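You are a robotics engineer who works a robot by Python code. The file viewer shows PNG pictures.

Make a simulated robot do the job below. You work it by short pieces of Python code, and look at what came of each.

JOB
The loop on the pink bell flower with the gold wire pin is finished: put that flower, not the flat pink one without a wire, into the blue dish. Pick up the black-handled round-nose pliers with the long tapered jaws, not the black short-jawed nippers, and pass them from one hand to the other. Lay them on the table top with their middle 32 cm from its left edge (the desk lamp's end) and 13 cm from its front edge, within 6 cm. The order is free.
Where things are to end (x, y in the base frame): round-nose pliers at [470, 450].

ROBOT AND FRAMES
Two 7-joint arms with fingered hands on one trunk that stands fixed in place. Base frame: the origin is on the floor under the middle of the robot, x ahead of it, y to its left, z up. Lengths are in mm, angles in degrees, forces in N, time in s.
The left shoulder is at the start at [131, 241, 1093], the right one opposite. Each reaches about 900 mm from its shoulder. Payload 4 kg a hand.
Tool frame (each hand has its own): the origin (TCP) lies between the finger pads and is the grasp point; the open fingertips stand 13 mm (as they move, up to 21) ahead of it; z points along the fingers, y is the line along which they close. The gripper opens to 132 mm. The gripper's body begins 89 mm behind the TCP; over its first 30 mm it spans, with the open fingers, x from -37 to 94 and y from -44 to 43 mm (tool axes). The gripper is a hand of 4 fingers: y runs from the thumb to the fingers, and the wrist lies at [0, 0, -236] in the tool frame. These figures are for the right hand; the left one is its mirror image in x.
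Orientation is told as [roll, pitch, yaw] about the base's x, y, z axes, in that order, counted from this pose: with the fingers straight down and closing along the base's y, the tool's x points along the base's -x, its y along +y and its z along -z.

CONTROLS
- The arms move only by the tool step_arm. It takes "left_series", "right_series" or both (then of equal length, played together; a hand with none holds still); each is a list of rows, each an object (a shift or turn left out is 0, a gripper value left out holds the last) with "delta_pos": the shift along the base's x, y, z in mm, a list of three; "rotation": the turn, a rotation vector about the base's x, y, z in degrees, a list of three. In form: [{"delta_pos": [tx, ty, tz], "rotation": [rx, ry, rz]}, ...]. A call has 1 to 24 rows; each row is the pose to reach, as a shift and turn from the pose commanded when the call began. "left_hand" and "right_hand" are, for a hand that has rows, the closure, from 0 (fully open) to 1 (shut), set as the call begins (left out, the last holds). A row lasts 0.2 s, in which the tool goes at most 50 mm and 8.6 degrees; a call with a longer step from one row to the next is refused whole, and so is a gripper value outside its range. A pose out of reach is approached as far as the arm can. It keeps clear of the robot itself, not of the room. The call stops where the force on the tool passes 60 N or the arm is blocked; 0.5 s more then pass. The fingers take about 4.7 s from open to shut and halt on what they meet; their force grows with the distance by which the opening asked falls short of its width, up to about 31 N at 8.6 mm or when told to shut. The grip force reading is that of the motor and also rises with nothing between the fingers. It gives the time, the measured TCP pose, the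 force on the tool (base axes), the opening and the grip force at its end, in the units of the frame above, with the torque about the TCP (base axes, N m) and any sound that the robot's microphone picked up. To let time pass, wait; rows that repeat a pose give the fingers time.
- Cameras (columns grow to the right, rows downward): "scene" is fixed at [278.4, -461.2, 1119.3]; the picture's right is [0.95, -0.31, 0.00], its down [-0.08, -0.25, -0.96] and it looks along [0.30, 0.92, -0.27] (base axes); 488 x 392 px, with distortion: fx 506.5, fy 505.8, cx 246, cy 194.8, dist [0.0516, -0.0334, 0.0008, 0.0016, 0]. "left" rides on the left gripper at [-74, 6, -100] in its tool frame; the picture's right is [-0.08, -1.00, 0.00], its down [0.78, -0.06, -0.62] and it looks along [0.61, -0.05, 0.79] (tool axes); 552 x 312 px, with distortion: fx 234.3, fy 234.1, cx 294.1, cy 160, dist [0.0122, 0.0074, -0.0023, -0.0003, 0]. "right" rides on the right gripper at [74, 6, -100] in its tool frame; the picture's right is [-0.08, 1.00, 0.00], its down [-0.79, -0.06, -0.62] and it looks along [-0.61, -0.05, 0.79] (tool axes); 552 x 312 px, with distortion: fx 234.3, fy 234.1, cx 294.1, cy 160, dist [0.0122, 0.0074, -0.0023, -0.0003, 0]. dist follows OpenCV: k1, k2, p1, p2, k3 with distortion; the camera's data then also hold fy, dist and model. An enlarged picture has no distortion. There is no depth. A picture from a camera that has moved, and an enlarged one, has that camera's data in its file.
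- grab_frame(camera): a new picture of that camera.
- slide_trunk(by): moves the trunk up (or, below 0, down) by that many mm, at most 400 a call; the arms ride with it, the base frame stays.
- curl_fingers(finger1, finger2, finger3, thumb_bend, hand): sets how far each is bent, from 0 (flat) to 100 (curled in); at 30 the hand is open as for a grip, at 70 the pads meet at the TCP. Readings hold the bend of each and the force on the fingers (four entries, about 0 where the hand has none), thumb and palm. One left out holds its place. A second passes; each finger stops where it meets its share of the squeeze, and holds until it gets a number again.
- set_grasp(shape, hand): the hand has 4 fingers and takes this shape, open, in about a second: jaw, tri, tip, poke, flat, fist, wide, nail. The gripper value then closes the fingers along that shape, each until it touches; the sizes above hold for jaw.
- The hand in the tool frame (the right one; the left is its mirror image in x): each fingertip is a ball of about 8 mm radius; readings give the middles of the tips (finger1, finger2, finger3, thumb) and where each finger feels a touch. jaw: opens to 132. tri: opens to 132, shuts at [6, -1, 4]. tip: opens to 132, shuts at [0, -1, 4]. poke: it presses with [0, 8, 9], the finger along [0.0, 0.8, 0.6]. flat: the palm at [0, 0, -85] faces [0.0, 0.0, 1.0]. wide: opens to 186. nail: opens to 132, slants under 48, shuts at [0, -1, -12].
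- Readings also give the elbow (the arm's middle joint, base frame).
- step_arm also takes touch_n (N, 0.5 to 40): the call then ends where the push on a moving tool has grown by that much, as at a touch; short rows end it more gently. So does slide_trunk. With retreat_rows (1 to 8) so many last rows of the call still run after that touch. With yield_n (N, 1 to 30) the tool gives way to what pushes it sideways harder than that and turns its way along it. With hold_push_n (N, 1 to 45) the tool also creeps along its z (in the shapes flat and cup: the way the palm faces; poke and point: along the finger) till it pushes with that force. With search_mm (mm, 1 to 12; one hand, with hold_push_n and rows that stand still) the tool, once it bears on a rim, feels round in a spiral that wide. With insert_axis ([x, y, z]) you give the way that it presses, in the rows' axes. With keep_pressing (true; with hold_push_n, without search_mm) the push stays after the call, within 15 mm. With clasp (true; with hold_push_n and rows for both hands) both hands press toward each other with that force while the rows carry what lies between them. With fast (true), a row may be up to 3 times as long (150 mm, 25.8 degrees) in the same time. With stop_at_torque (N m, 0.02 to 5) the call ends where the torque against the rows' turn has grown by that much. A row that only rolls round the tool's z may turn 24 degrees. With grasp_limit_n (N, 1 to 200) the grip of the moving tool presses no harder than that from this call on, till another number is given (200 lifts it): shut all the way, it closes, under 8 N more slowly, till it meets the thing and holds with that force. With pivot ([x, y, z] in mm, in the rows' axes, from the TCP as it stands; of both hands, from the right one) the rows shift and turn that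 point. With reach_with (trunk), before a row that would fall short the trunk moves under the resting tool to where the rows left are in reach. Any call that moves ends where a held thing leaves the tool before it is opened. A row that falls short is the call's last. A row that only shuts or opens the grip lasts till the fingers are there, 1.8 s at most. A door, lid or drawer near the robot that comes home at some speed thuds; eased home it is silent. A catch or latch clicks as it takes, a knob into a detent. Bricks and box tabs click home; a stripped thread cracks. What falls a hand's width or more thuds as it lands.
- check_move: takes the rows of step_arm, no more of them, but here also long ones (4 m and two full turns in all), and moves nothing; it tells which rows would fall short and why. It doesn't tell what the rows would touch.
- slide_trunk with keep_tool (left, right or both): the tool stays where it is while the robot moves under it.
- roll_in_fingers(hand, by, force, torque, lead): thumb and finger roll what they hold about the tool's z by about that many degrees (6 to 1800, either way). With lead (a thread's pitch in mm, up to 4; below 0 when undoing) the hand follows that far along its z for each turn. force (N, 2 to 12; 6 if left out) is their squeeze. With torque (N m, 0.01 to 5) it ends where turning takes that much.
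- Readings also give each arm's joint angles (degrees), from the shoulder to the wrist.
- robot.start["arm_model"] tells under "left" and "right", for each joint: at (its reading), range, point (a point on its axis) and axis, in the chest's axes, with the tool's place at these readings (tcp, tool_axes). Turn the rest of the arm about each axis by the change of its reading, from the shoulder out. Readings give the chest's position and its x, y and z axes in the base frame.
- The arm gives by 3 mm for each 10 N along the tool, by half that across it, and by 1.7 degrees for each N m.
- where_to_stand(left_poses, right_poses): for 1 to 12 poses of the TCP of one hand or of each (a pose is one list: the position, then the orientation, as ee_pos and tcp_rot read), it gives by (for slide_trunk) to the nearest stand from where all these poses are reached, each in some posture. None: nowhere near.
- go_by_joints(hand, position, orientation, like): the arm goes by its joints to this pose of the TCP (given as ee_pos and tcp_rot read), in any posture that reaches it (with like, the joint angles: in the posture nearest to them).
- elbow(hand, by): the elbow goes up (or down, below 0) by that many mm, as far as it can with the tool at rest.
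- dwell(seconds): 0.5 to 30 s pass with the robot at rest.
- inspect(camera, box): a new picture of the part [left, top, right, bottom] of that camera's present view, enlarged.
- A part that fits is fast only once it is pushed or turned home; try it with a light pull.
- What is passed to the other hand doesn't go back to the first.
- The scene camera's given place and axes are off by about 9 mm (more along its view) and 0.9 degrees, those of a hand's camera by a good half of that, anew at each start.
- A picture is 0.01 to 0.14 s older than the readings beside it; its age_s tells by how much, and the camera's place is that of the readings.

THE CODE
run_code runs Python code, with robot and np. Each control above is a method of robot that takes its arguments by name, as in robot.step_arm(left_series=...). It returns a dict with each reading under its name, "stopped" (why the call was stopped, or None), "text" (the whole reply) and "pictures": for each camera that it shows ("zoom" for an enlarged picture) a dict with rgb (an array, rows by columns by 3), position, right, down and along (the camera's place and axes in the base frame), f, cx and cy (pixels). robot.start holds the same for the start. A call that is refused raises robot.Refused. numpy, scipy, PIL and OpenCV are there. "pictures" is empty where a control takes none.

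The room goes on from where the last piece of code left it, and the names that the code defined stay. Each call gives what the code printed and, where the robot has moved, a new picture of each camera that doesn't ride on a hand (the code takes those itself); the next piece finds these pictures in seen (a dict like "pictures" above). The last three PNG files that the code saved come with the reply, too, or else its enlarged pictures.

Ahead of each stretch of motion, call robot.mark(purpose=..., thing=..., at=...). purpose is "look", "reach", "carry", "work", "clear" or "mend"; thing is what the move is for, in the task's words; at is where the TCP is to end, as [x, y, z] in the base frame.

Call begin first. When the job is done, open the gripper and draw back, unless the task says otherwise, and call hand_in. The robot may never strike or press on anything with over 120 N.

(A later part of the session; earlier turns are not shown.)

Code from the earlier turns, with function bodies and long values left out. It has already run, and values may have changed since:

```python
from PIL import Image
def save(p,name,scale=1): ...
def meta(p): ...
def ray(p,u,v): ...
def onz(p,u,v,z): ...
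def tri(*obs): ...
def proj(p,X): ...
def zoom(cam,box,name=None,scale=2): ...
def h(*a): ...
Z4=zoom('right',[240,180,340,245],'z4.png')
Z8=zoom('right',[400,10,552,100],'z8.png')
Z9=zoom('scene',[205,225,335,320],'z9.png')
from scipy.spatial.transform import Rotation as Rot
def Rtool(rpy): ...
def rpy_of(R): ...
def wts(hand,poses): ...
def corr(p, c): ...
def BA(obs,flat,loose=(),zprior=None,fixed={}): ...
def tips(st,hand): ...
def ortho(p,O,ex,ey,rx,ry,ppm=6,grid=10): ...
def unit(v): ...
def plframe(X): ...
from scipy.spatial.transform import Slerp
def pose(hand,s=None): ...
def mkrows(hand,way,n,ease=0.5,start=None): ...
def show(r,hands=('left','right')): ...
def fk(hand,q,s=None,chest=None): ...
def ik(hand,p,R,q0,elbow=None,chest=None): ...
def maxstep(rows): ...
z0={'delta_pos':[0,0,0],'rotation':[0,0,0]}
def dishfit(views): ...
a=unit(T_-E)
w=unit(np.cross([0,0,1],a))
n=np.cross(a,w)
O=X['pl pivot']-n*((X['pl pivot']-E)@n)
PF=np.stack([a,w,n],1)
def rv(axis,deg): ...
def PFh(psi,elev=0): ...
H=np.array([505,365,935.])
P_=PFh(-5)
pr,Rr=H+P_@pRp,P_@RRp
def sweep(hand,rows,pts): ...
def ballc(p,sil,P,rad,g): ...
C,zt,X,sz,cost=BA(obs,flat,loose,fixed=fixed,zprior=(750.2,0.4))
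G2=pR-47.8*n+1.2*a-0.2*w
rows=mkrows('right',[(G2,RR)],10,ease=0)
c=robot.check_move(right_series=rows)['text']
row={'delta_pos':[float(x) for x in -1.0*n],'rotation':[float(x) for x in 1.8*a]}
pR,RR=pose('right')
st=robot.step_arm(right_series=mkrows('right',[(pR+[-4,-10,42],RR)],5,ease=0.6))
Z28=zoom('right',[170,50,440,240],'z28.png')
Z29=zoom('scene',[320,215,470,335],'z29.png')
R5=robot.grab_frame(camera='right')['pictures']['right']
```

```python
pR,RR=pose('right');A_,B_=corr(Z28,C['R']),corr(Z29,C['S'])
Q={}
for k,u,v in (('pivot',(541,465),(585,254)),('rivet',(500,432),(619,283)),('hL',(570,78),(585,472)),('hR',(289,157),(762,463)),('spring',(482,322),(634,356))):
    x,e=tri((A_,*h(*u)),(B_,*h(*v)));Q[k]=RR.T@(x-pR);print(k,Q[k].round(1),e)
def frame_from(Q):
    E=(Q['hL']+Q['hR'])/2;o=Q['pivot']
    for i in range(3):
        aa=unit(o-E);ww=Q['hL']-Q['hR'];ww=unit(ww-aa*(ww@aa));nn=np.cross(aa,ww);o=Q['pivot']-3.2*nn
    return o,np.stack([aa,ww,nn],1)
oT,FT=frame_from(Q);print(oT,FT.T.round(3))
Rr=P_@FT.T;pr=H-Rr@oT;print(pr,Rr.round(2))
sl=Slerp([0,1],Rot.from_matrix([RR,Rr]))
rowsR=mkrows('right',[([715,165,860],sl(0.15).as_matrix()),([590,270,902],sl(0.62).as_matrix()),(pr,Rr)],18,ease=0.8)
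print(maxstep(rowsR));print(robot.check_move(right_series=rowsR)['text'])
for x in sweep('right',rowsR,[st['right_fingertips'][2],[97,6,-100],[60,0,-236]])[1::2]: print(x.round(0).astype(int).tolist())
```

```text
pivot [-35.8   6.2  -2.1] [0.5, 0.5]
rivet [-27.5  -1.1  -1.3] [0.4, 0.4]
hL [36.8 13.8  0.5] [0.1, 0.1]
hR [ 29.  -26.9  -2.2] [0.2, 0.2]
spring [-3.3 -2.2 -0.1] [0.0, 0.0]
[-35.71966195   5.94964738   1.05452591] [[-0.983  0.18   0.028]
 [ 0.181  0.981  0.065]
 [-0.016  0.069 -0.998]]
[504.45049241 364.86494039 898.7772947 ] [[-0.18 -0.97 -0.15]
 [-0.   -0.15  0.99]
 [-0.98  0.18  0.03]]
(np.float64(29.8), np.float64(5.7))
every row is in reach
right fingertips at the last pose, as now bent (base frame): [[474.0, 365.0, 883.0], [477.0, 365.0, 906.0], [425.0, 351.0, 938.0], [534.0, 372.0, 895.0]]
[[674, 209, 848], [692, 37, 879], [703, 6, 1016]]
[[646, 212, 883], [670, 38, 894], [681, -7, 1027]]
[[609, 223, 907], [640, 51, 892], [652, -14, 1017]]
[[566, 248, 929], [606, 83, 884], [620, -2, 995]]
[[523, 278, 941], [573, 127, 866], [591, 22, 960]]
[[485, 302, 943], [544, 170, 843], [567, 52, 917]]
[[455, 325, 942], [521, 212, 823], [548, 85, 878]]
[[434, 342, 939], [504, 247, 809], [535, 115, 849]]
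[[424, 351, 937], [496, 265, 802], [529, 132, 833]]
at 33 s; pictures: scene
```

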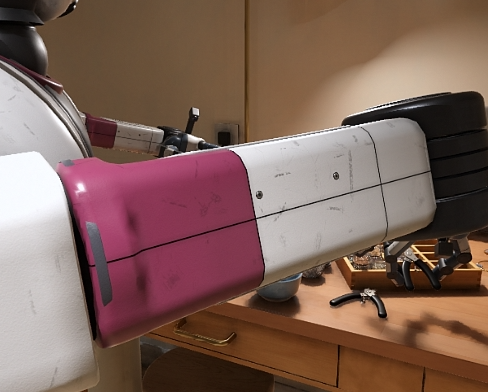

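```python
H=np.array([503,367,940.]);pr=H-Rr@oT
rowsR=mkrows('right',[([715,165,862],sl(0.15).as_matrix()),([590,270,906],sl(0.62).as_matrix()),(pr,Rr)],18,ease=0.8)
robot.mark(purpose='carry',thing='black-handled round-nose pliers',at=[float(x) for x in pr.round()])
r=robot.set_grasp(shape='jaw',hand='left')
st=robot.step_arm(right_series=rowsR,left_series=[z0]*18,left_hand=0.70);show(st)
L6=robot.grab_frame(camera='left')['pictures']['left'];save(L6,'l.png',2)
Z30=zoom('left',[210,10,400,120],'z30.png')
Z31=zoom('right',[170,50,440,240],'z31.png');stE=st
```

```text
stopped None t 37.9 trunk [-49.0, 303.0]
  left ee_pos [491.8, 480.2, 938.1]
  left tcp_rot [-88.5, -75.0, 3.0]
  left force [-0.1, 0.2, -0.3]
  left wrist_torque [0.0, -0.01, 0.0]
  left finger_gap 40.3
  left gripper_force 0.1
  left finger forces [0.0, 0.1, 0.1, 0.0, 0.1, 0.0]
  left fingertips [[-22.6, 27.1, 4.9], [0.5, 27.9, 5.1], [22.9, 28.1, 4.9], [0.0, -30.7, 2.6]]
  left joint angles [148.3, 93.0, 48.5, 73.5, -1.4, -104.3, 1.1]
  left elbow [190.1, 582.6, 1012.1]
  right ee_pos [503.0, 366.8, 905.3]
  right tcp_rot [100.3, -79.8, -1.6]
  right force [-0.5, -0.3, -1.0]
  right wrist_torque [0.01, 0.04, 0.04]
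  right finger_gap 43.4
  right gripper_force 13.9
  right finger forces [5.8, 6.6, 0.0, 0.0, 12.1, 0.0]
  right fingertips [[22.2, 28.0, 5.0], [0.1, 28.8, 5.5], [-22.5, 87.2, -0.2], [-0.5, -30.3, 3.4]]
  right joint angles [86.9, -6.6, 105.4, 83.0, -65.8, -20.4, -138.2]
  right elbow [465.8, -173.6, 846.1]
  > right_touch: [[23.0, 23.5, 4.5], [0.1, 24.5, 4.3], -, [1.9, -23.6, 2.3]]
  > left joints allow a turn about the tool's z of: [170.0, -170.0]
  > right joints allow a turn about the tool's z of: [360.0, -40.0]
at 38 s; pictures: scene, l.png, z30.png, z31.png
```

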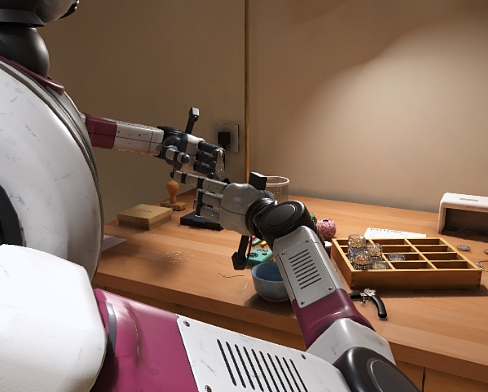

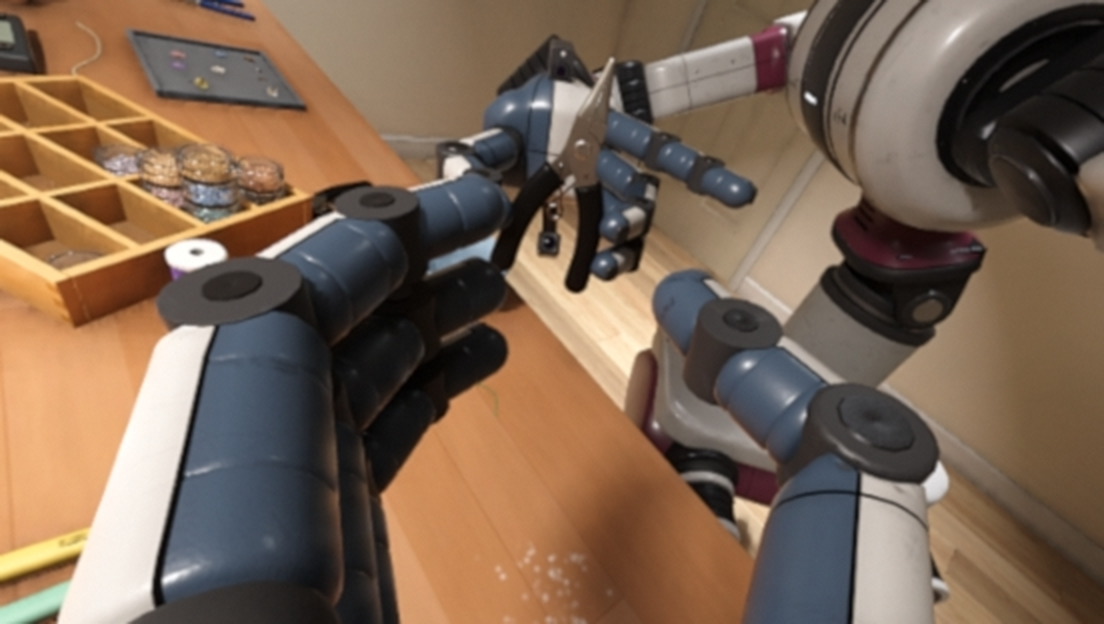

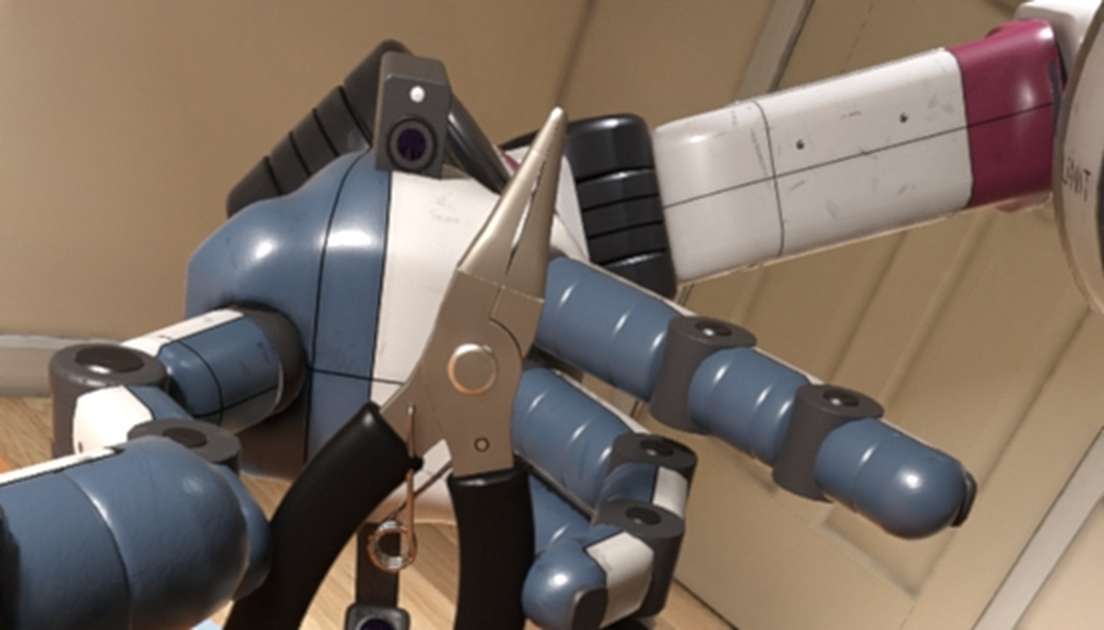

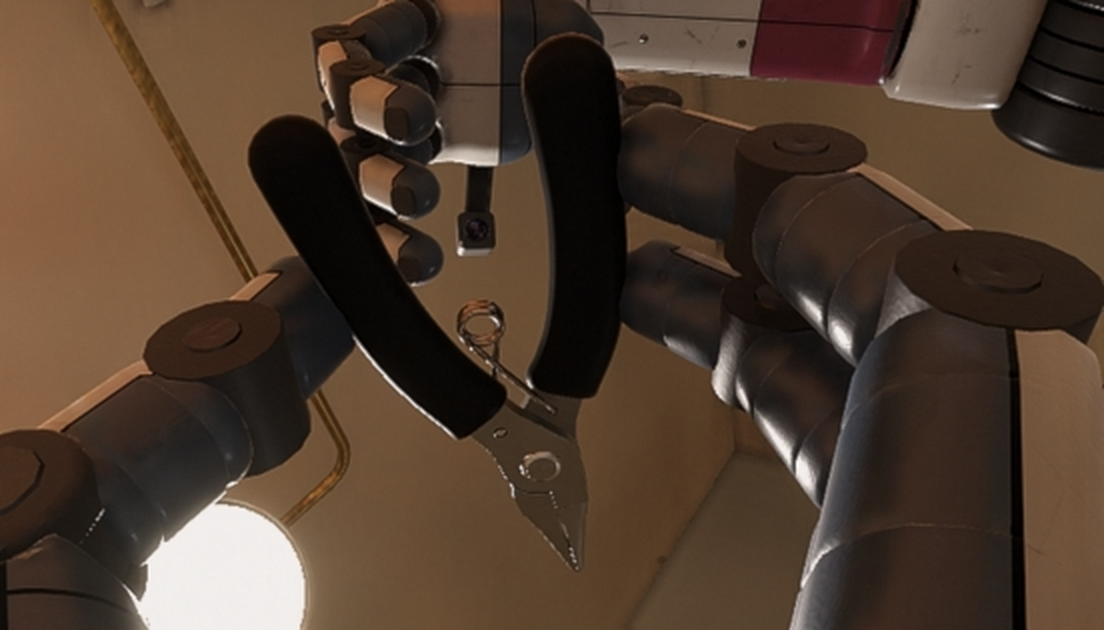

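```python
pR,RR=pose('right');pL,RL=pose('left');A_,B_=corr(Z31,C['R']),corr(Z30,C['L'])
Hn=pR+RR@oT;Pn=RR@FT
for k,u,v in (('pivot',(541,466),(472,369)),('tip',(576,568),(558,111)),('spring',(481,322),(391,545))):
    x,e=tri((A_,*h(*u)),(B_,*h(*v)));print(k,(Pn.T@(x-Hn)).round(1),e)
print('pred in L: pivot back, tip, spring',(proj(B_,Hn+np.array([[0,0,-3.2],[36.4,0,0],[-33.2,-2,0]])@Pn.T)*2).round())
print('right tips in L',(proj(B_,tips(st,'right'))*2).round());print('left tips in R',(proj(A_,tips(st,'left'))*2).round())
print('Lcam in R',(proj(A_,B_['position'])*2).round(),'Rcam in L',(proj(B_,A_['position'])*2).round())
print('right tips',((tips(st,'right')-Hn)@Pn).round(1))
Z32=zoom('left',[190,10,450,160])
i1=ortho(corr(Z32,C['L']),Hn,Pn[:,0],Pn[:,1],(-80,50),(-40,40),ppm=7);i2=ortho(A_,Hn,Pn[:,0],Pn[:,1],(-80,50),(-40,40),ppm=7)
Image.fromarray(np.vstack([i1,i2])).save('o.png')
Z33=zoom('scene',[165,135,275,225],'z33.png')
print('pred in S',(proj(corr(Z33,C['S']),Hn+np.array([[0,0,3.2],[36.4,0,0]])@Pn.T)*2).round())
```

```text
pivot [-2.7  0.5  5.8] [0.6, 0.6]
tip [36.7 -0.3  0.8] [0.7, 0.7]
spring [-30.4  -3.4  -5.3] [1.0, 1.0]
pred in L: pivot back, tip, spring [[477. 372.]
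 [564. 116.]
 [402. 547.]]
right tips in L [[550. 709.]
 [579. 602.]
 [933. 506.]
 [229. 553.]]
left tips in R [[422. 253.]
 [415. 186.]
 [409. 112.]
 [608. 181.]]
Lcam in R [[484. 235.]] Rcam in L [[404. 636.]]
right tips [[-52.9  32.4  -3.3]
 [-31.   29.2  -3.4]
 [  1.6  82.    6.6]
 [-41.1 -29.   -5.4]]
pred in S [[495. 318.]
 [486. 134.]]
at 38 s; pictures: o.png, z33.png
```

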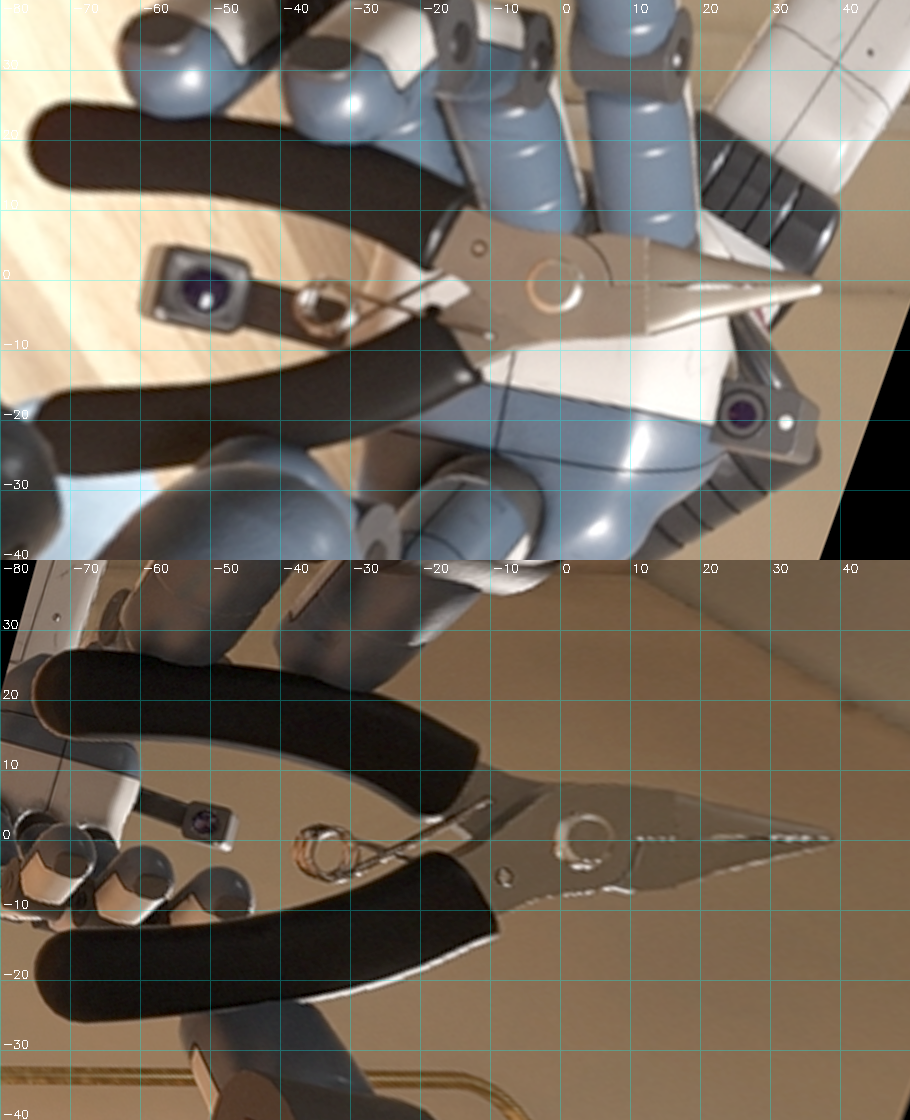

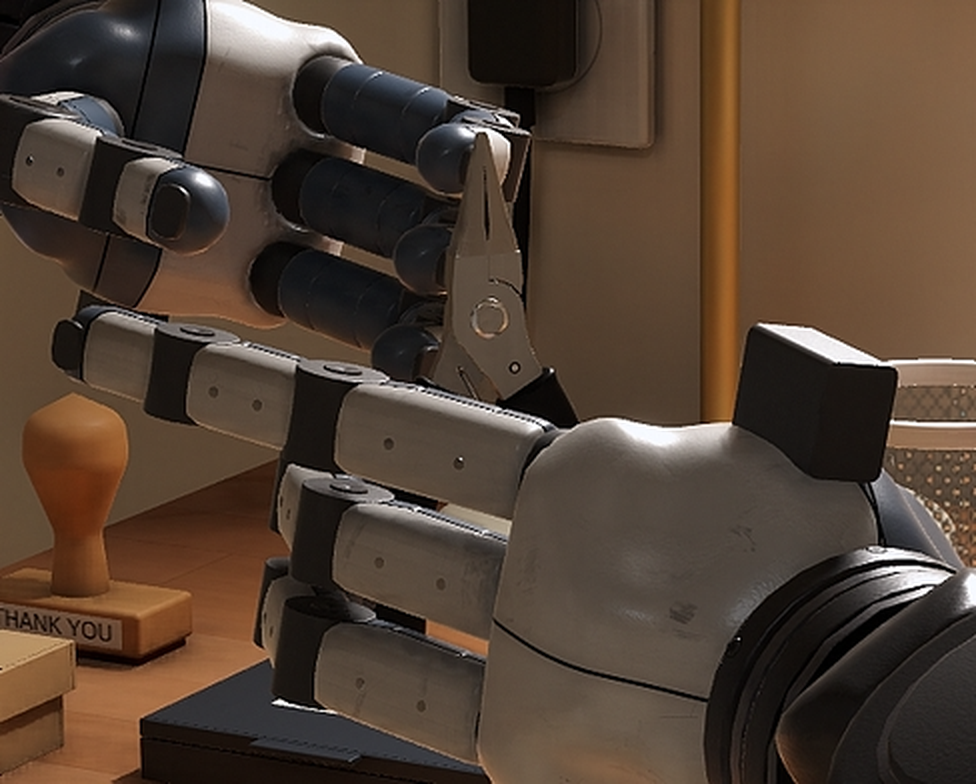

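```python
RLp=rv([0,0,1],14)@np.diag([-1.,-1,1]);pLp=np.array([1.3,-0.6,-4.2])
pl,Rl=Hn+Pn@pLp,Pn@RLp
rowsL=mkrows('left',[(pl-35*Rl[:,2],Rl),(pl,Rl)],11,ease=1.0);rowsL+=rowsL[-1:]
print(maxstep(rowsL));c=robot.check_move(left_series=rowsL)['text'];print(c)
if c.startswith('every'):
    robot.mark(purpose='reach',thing='black-handled round-nose pliers',at=[float(x) for x in pl.round()])
    st=robot.step_arm(left_series=rowsL);show(st)
    pR,RR=pose('right');Hn=pR+RR@oT;Pn=RR@FT
    print('left tips',((tips(st,'left')-Hn)@Pn).round(1))
    Z34=zoom('left',[170,60,420,240],'z34.png');Z35=zoom('right',[170,70,440,260],'z35.png');Z36=zoom('scene',[175,135,275,215],'z36.png')
```

```text
(np.float64(16.9), np.float64(4.8))
every row is in reach
left fingertips at the last pose, as now bent (base frame): [[525.0, 368.0, 971.0], [532.0, 369.0, 949.0], [537.0, 369.0, 926.0], [476.0, 366.0, 934.0]]
stopped None t 40.6 trunk [-49.0, 303.0]
  left ee_pos [504.0, 372.3, 942.5]
  left tcp_rot [90.1, -75.6, -175.0]
  left force [0.0, -0.6, -0.8]
  left wrist_torque [-0.01, 0.03, 0.01]
  left finger_gap 40.3
  left gripper_force 0.0
  left finger forces [0.0, 0.1, 0.0, 0.0, 0.0, 0.0]
  left fingertips [[-22.6, 27.1, 4.9], [0.5, 27.9, 5.1], [22.9, 28.1, 4.9], [0.0, -30.7, 2.6]]
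  left joint angles [151.0, 97.2, 48.9, 96.7, -3.8, -83.7, -24.5]
  left elbow [173.1, 584.7, 999.3]
  right ee_pos [502.9, 366.7, 905.1]
  right tcp_rot [100.1, -79.8, -1.5]
  right force [0.0, 0.8, -1.0]
  right wrist_torque [0.0, 0.0, -0.01]
  right finger_gap 43.4
  right gripper_force 13.8
  right finger forces [5.8, 6.8, 0.0, 0.0, 12.1, 0.0]
  right fingertips [[22.2, 28.0, 5.0], [0.1, 28.8, 5.5], [-22.5, 87.2, -0.2], [-0.5, -30.3, 3.4]]
  right joint angles [86.9, -6.5, 105.3, 83.0, -65.8, -20.4, -138.1]
  right elbow [465.8, -173.6, 846.1]
  > right_touch: [[22.8, 23.1, 4.5], [0.1, 24.3, 4.3], -, [2.6, -23.5, 2.0]]
  > left joints allow a turn about the tool's z of: [150.0, -200.0]
left tips [[ 29.7 -22.   -0.9]
 [  7.5 -28.4  -0.6]
 [-14.2 -34.1  -0.8]
 [ -6.3  28.6  -2.7]]
at 41 s; pictures: scene, z34.png, z35.png, z36.png
```

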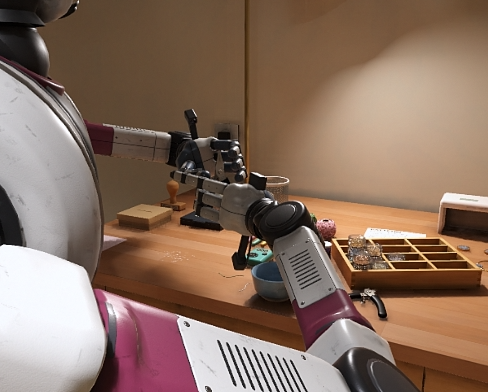

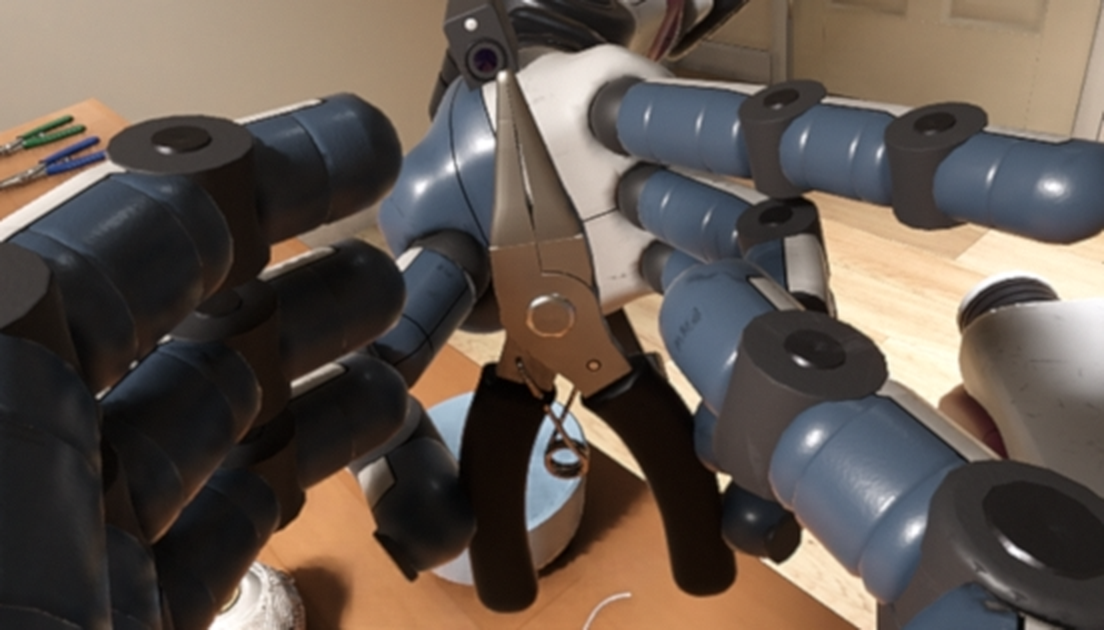

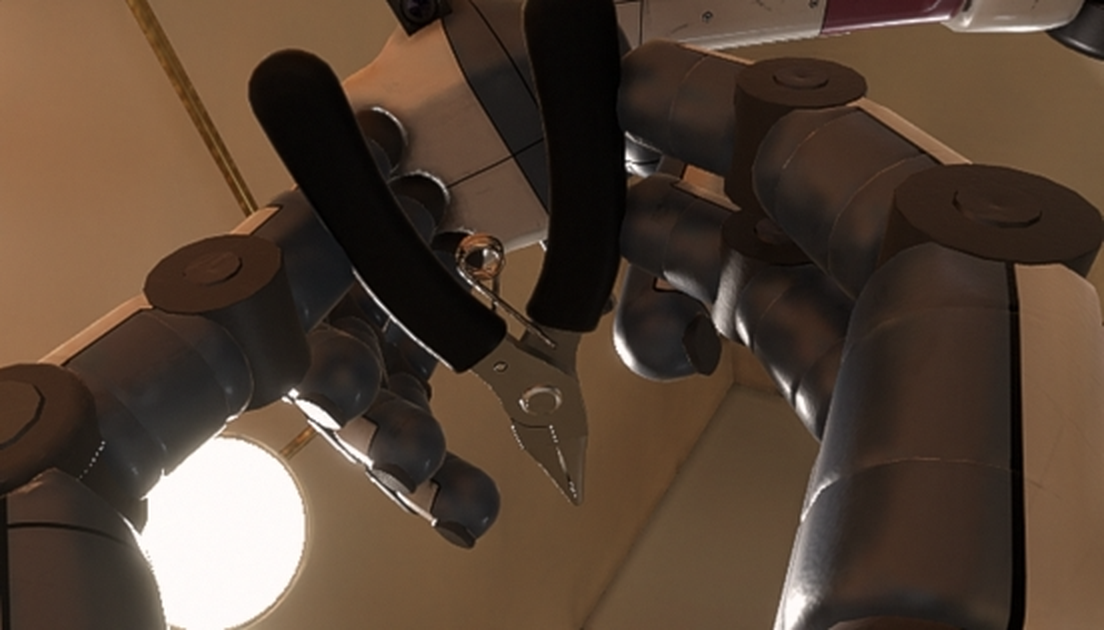

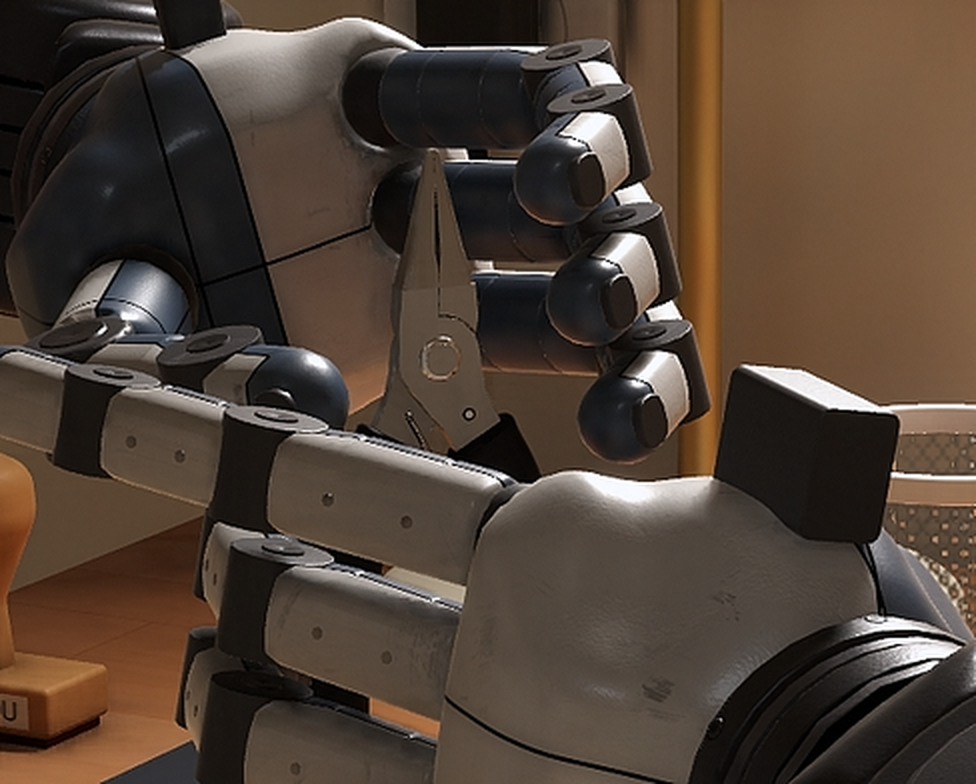

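```python
Lc,Rc,Sc=corr(Z34,C['L']),corr(Z35,C['R']),corr(Z36,C['S']);TL=tips(st,'left')
b={'f1':(ballc(Lc,[(403,160),(392,122),(365,98),(392,190),(372,207)],TL[0],8,(340,155)),ballc(Rc,[(500,503),(490,477),(470,464),(492,527)],TL[0],8,(463,500)),ballc(Sc,[(514,183),(524,208),(555,225),(522,155)],TL[0],8,(558,180))),
'f2':(ballc(Lc,[(406,287),(395,260),(370,243),(397,315),(378,334)],TL[1],8,(355,288)),ballc(Rc,[(445,447),(436,420),(415,405),(436,472)],TL[1],8,(404,445)),ballc(Sc,[(546,302),(556,330),(588,345),(555,273)],TL[1],8,(590,300))),
'f3':(ballc(Lc,[(408,402),(400,375),(378,358),(400,425),(380,442)],TL[2],8,(363,400)),ballc(Rc,[(381,378),(372,350),(368,408),(345,423)],TL[2],8,(335,380)),ballc(Sc,[(577,420),(588,448),(620,464),(587,392)],TL[2],8,(621,420))),
'th':(ballc(Lc,[(659,318),(670,286),(700,264),(735,259)],TL[3],10,(725,322)),ballc(Rc,[(613,330),(624,362),(660,380),(690,376)],TL[3],10,(663,330)),ballc(Sc,[(348,400),(335,365),(300,346),(345,420)],TL[3],10,(293,400)))}
for i,(k,(u,v,s_)) in enumerate(b.items()):
    x,e=tri((Lc,*u),(Rc,*v),(Sc,*s_));print(k,(Pn.T@(x-Hn)).round(1),e,'kin',(Pn.T@(TL[i]-Hn)).round(1))
def shifted(p,d): q=dict(p);q['position']=p['position']+d;return q
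for k,t,u,v,s_ in (('pivot',3.2,(551,315),(541,401),(441,358)),('tip',0,(505,75),(576,502),(433,153))):
    x,e=tri((shifted(Lc,t*Pn[:,2]),*h(*u)),(shifted(Rc,-t*Pn[:,2]),*h(*v)),(shifted(Sc,-t*Pn[:,2]),*h(*s_)));print(k,(Pn.T@(x-Hn)).round(1),e)
```

```text
ball [343. 153.] [ 0.1 -0.2  0.1 -0.  -0. ]
ball [464. 501.] [-0.1 -0.4  0.6  0.5]
ball [559. 180.] [ 0.1 -0.1 -0.  -0.1]
ball [351. 289.] [ 0.8  0.2 -0.8 -0.5 -0.5]
ball [406. 444.] [-0.2 -0.4  0.6  0.5]
ball [590. 300.] [-0.2  0.2 -0.1  0. ]
ball [359. 400.] [ 0.3  0.  -0.4 -0.  -0.4]
ball [338. 379.] [-0.2  0.6 -0.5  0.8]
ball [621. 419.] [ 0.1 -0.2  0.1 -0. ]
ball [723. 323.] [-0.1  0.3 -0.3  0.1]
ball [665. 327.] [-0.3  0.4 -0.3  0.1]
ball [291. 401.] [-0.   0.2 -0.2 -0.1]
f1 [ 29.3 -23.1  -0.1] [0.8, 0.6, 0.6] kin [ 29.7 -22.   -0.9]
f2 [  7.2 -28.9  -0.2] [0.5, 0.5, 0.4] kin [  7.5 -28.4  -0.6]
f3 [-15.  -34.6   0.1] [0.6, 0.6, 0.3] kin [-14.2 -34.1  -0.8]
th [-6.4 27.2 -2.6] [0.7, 0.8, 0.0] kin [-6.3 28.6 -2.7]
pivot [ 0.1  1.1 -0.3] [0.8, 0.7, 0.3]
tip [36.1  1.   0.9] [0.9, 0.8, 0.6]
at 41 s; pictures: none, as the robot has not moved
```

```python
pL,RL=pose('left');d=1.8*RL[:,2]-1.8*RL[:,1]
st=robot.step_arm(left_series=[{'delta_pos':[float(x) for x in d],'rotation':[0,0,0]}]*8,left_hand=1.0,grasp_limit_n=15);show(st)
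pR,RR=pose('right');Hn=pR+RR@oT;Pn=RR@FT
print('left tips',((tips(st,'left')-Hn)@Pn).round(1))
Z34=zoom('left',[170,60,420,240],'z34.png');Z35=zoom('right',[170,70,440,260],'z35.png');Z36=zoom('scene',[175,135,275,215],'z36.png')
```

```text
stopped None t 42.7 trunk [-49.0, 303.0]
  left ee_pos [504.0, 369.2, 940.3]
  left tcp_rot [90.1, -75.6, -175.0]
  left force [-0.3, -0.1, 1.4]
  left wrist_torque [0.04, -0.02, 0.0]
  left finger_gap 13.4
  left gripper_force 15.9
  left finger forces [0.0, 0.0, 0.1, 0.1, 0.0, 0.0]
  left fingertips [[-23.1, 7.2, 1.8], [0.0, 4.8, 2.8], [22.9, 11.4, 3.3], [-0.2, -9.6, -1.4]]
  left joint angles [151.0, 97.5, 48.9, 97.4, -4.0, -83.2, -24.4]
  left elbow [169.6, 587.2, 996.2]
  right ee_pos [503.0, 366.8, 905.6]
  right tcp_rot [100.4, -79.7, -1.7]
  right force [0.2, -0.8, 0.2]
  right wrist_torque [0.0, -0.04, -0.04]
  right finger_gap 33.4
  right gripper_force 13.4
  right finger forces [0.0, 0.0, 0.0, 0.0, 0.0, 0.1]
  right fingertips [[22.1, 20.4, 3.0], [0.1, 19.2, 2.7], [-22.5, 87.2, -0.2], [0.2, -20.8, 0.6]]
  right joint angles [86.9, -6.6, 105.4, 83.0, -65.8, -20.3, -138.1]
  right elbow [465.8, -173.6, 846.1]
  > left_mean force: [0.4, -0.15, 0.62]
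  > right_mean force: [-0.19, 0.16, -0.75]
  > left joints allow a turn about the tool's z of: [150.0, -200.0]
left tips [[ 22.6  -2.1  -0.7]
 [ -0.3  -5.4   0.4]
 [-20.9 -17.4   0.9]
 [ -3.7   8.6  -3.7]]
at 44 s; pictures: scene, z34.png, z35.png, z36.png
```

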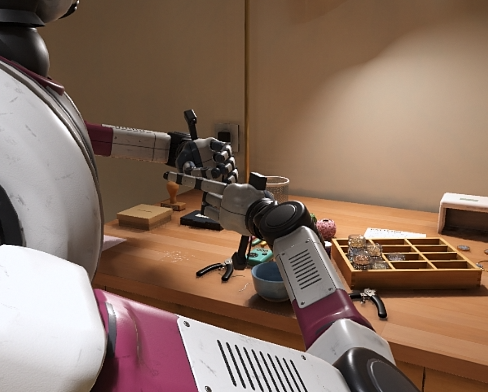

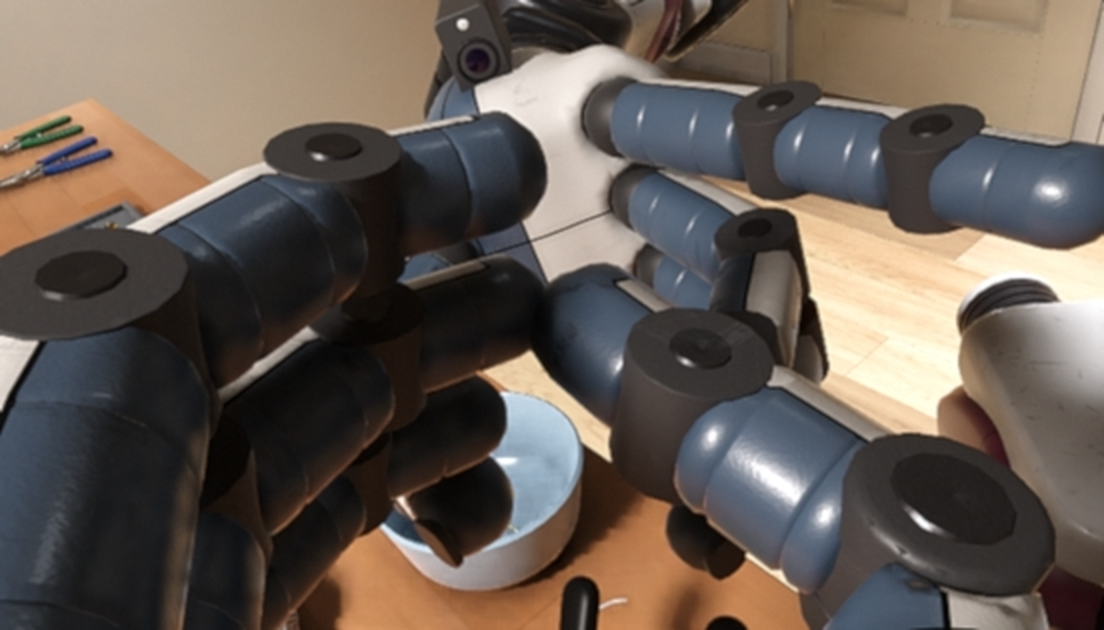

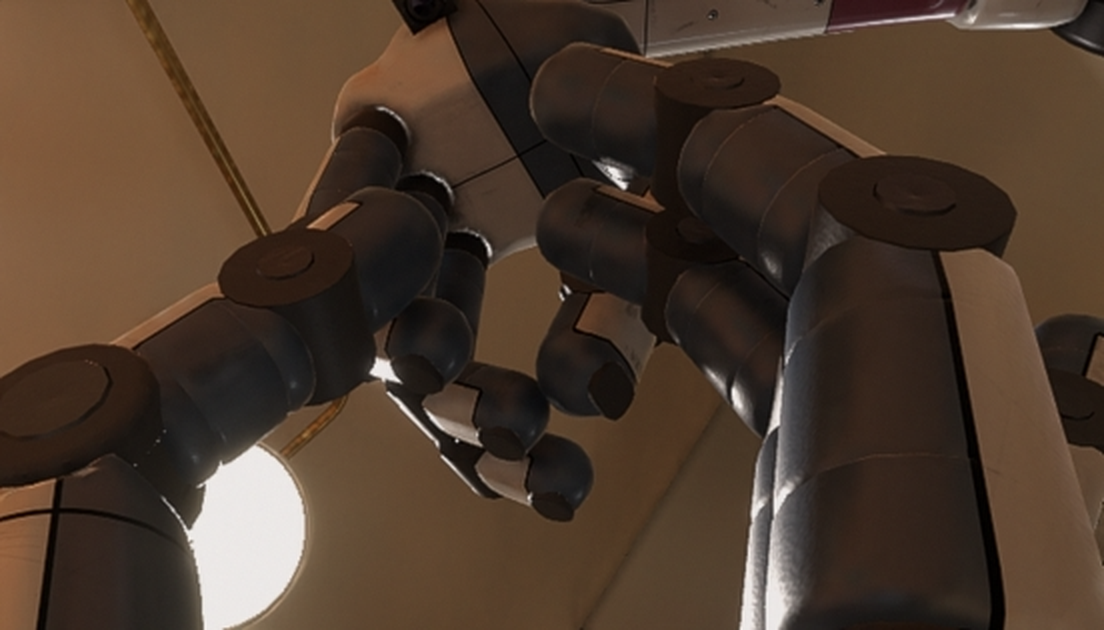

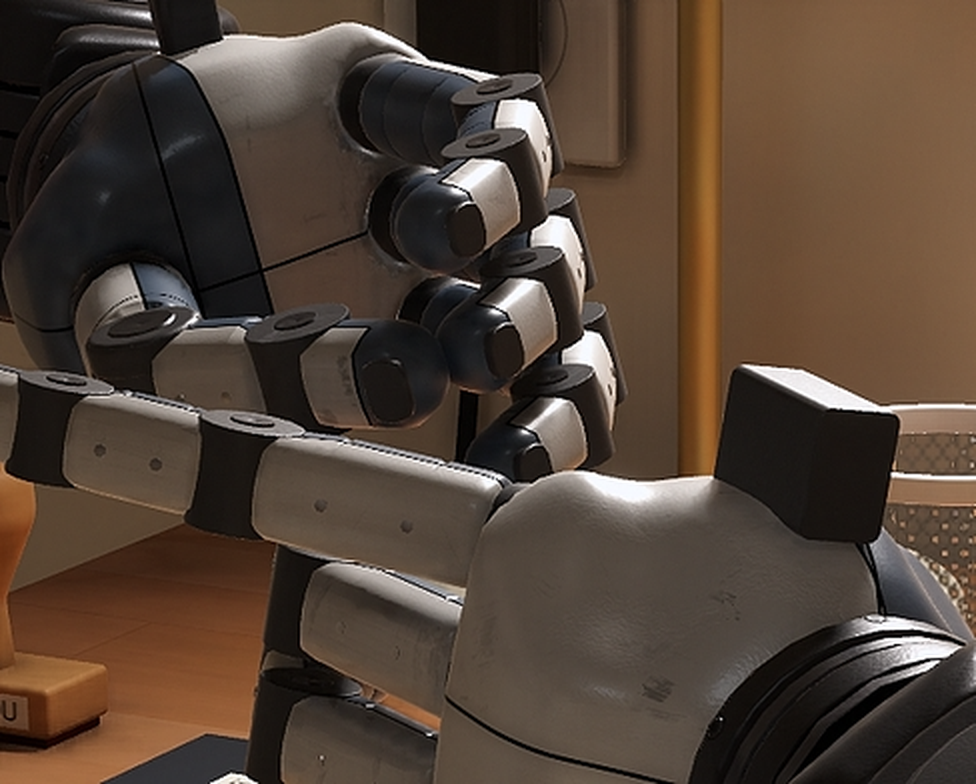

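```python
print(st['text'])
r=robot.grab_frame(camera='left');print(r['text']);L7=r['pictures']['left'];save(L7,'l.png',2)
Z37=zoom('scene',[175,235,275,315],'z37.png')
Z38=zoom('left',[230,190,420,310],'z38.png')
```

```text
time: 42.7
left_ee_pos: [504.0, 369.2, 940.3]
left_tcp_rot: [90.1, -75.6, -175.0]
left_force: [-0.3, -0.1, 1.4]
left_mean force: [0.4, -0.15, 0.62]
left_wrist_torque: [0.04, -0.02, 0.0]
left_finger_gap: 13.4
left_gripper_force: 15.9
left_shape: jaw
left_bend: [71.0, 72.0, 69.0, 67.0]
left_finger forces: [0.0, 0.0, 0.1, 0.1, 0.0, 0.0]
left_fingertips: [[-23.1, 7.2, 1.8], [0.0, 4.8, 2.8], [22.9, 11.4, 3.3], [-0.2, -9.6, -1.4]]
left_joint angles: [151.0, 97.5, 48.9, 97.4, -4.0, -83.2, -24.4]
left_elbow: [169.6, 587.2, 996.2]
right_ee_pos: [503.0, 366.8, 905.6]
right_tcp_rot: [100.4, -79.7, -1.7]
right_force: [0.2, -0.8, 0.2]
right_mean force: [-0.19, 0.16, -0.75]
right_wrist_torque: [0.0, -0.04, -0.04]
right_finger_gap: 33.4
right_gripper_force: 13.4
right_shape: tri
right_bend: [63.0, 64.0, 17.0, 60.0]
right_finger forces: [0.0, 0.0, 0.0, 0.0, 0.0, 0.1]
right_fingertips: [[22.1, 20.4, 3.0], [0.1, 19.2, 2.7], [-22.5, 87.2, -0.2], [0.2, -20.8, 0.6]]
right_joint angles: [86.9, -6.6, 105.4, 83.0, -65.8, -20.3, -138.1]
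right_elbow: [465.8, -173.6, 846.1]
left joints allow a turn about the tool's z of: [150.0, -200.0]
trunk travel left (down, up): [-49.0, 303.0]
chest position: [161.0, 0.4, 1036.8]
chest axes: [[0.8641, 0.0, -0.5032], [0.0, 1.0, 0.0], [0.5032, 0.0, 0.8641]]
taken
at 44 s; pictures: l.png, z37.png, z38.png
```

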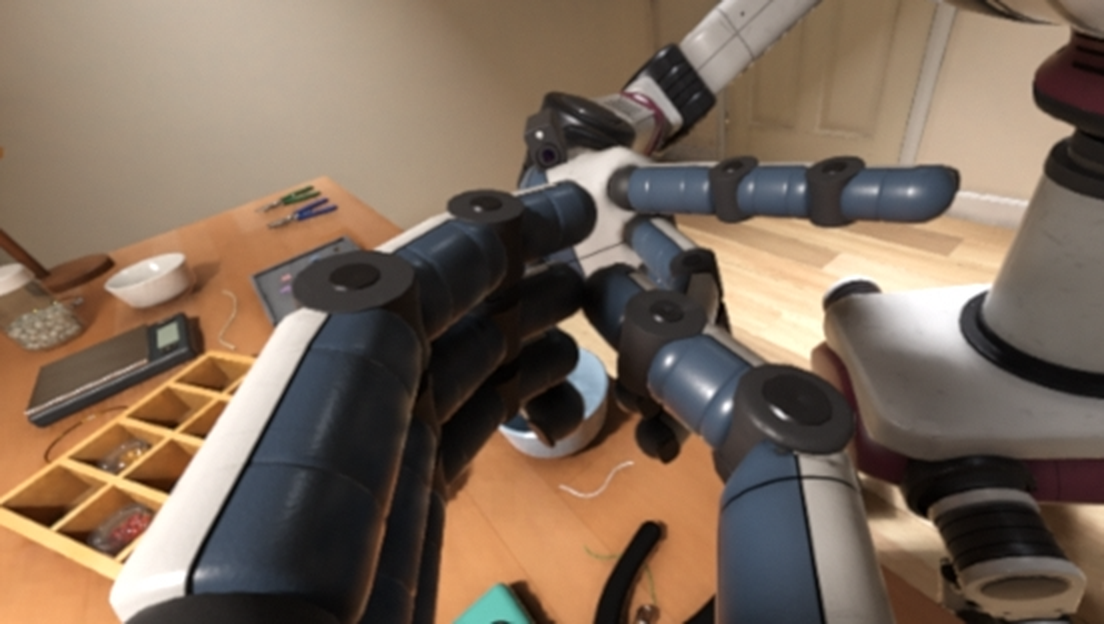

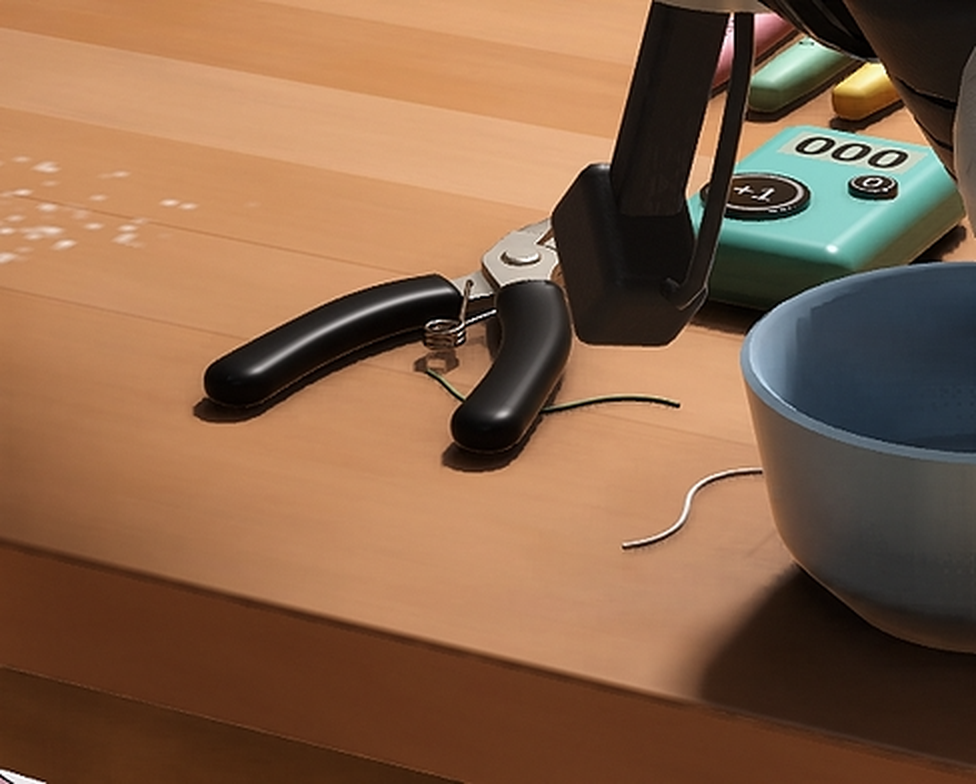

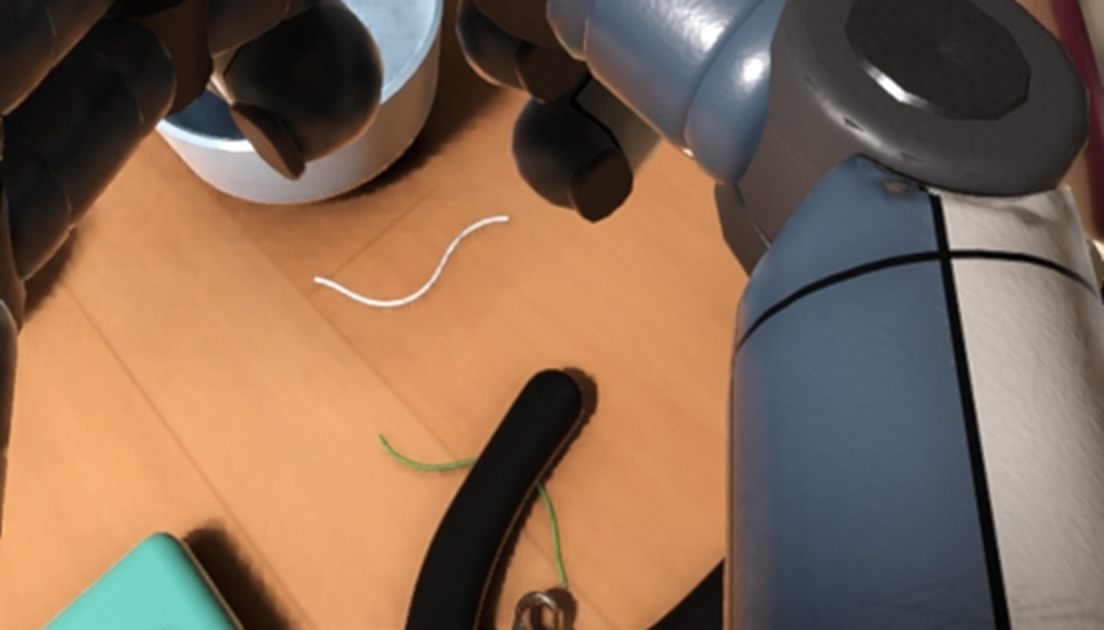

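```python
Sc,Lc=corr(Z37,C['S']),corr(Z38,C['L'])
print('pivot',onz(Sc,*h(520,254),757.5),'hL',onz(Sc,*h(232,383),754.5),'hR',onz(Sc,*h(483,428),754.5),onz(Lc,*h(553,397),754.5))
print('check white end',onz(Sc,*h(623,547),750.5),onz(Lc,*h(508,218),750.5),'green',onz(Sc,*h(679,405),750.5),onz(Lc,*h(380,436),750.5))
top=lambda p,z: ortho(p,[0,0,z],[1,0,0],[0,1,0],(400,660),(220,500),ppm=2.6,grid=20)
Image.fromarray(np.hstack([top(Sc,754),top(corr(L7,C['L']),758)])).save('o.png')
Z9c=corr(Z9,C['S'])
print('counter base corners',[onz(Z9c,*h(*u),751).round() for u in ((277,330),(400,358),(522,275))])
Z8c=corr(Z8,C['R']);print('counter mid-height corners',[onz(Z8c,*h(*u),756).round() for u in ((862,365),(1080,203),(965,555))])
print('mat',[onz(corr(Z4,C['R']),*h(*u),755).round() for u in ((565,62),(950,320),(150,410))])
for tilt in (30,40,50,60):
    aa=unit([0.66,0.75,0]);ww=np.cross([0,0,1],aa);Rt=rv(ww,-tilt)@np.stack([-aa,ww,[0,0,-1]],1)
    print(tilt,wts('right',[[497,368,762,*rpy_of(Rt)]]))
for p_ in ((715,75),(700,100),(730,70),(680,110)): print(p_,wts('right',[[*p_,747,0,0,45]]))
```

```text
pivot [527.53382958 405.0421533  757.5       ] hL [461.48489132 368.60762431 754.5       ] hR [500.07421947 334.92234885 754.5       ] [502.02855029 334.26954455 754.5       ]
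check white end [511.9361647  288.22514187 750.5       ] [513.09552869 286.62986725 750.5       ] green [539.69134017 342.10121174 750.5       ] [540.01998257 341.01627647 750.5       ]
counter base corners [array([552., 396., 751.]), array([576., 370., 751.]), array([625., 412., 751.])]
counter mid-height corners [array([581., 366., 756.]), array([552., 393., 756.]), array([626., 410., 756.])]
mat [array([811.,  15., 755.]), array([905., 103., 755.]), array([ 928., -100.,  755.])]
30 by: None
40 by: None
50 by: None
60 by: None
(715, 75) by: 0.0
(700, 100) by: 0.0
(730, 70) by: None
(680, 110) by: 0.0
at 44 s; pictures: scene, o.png
```

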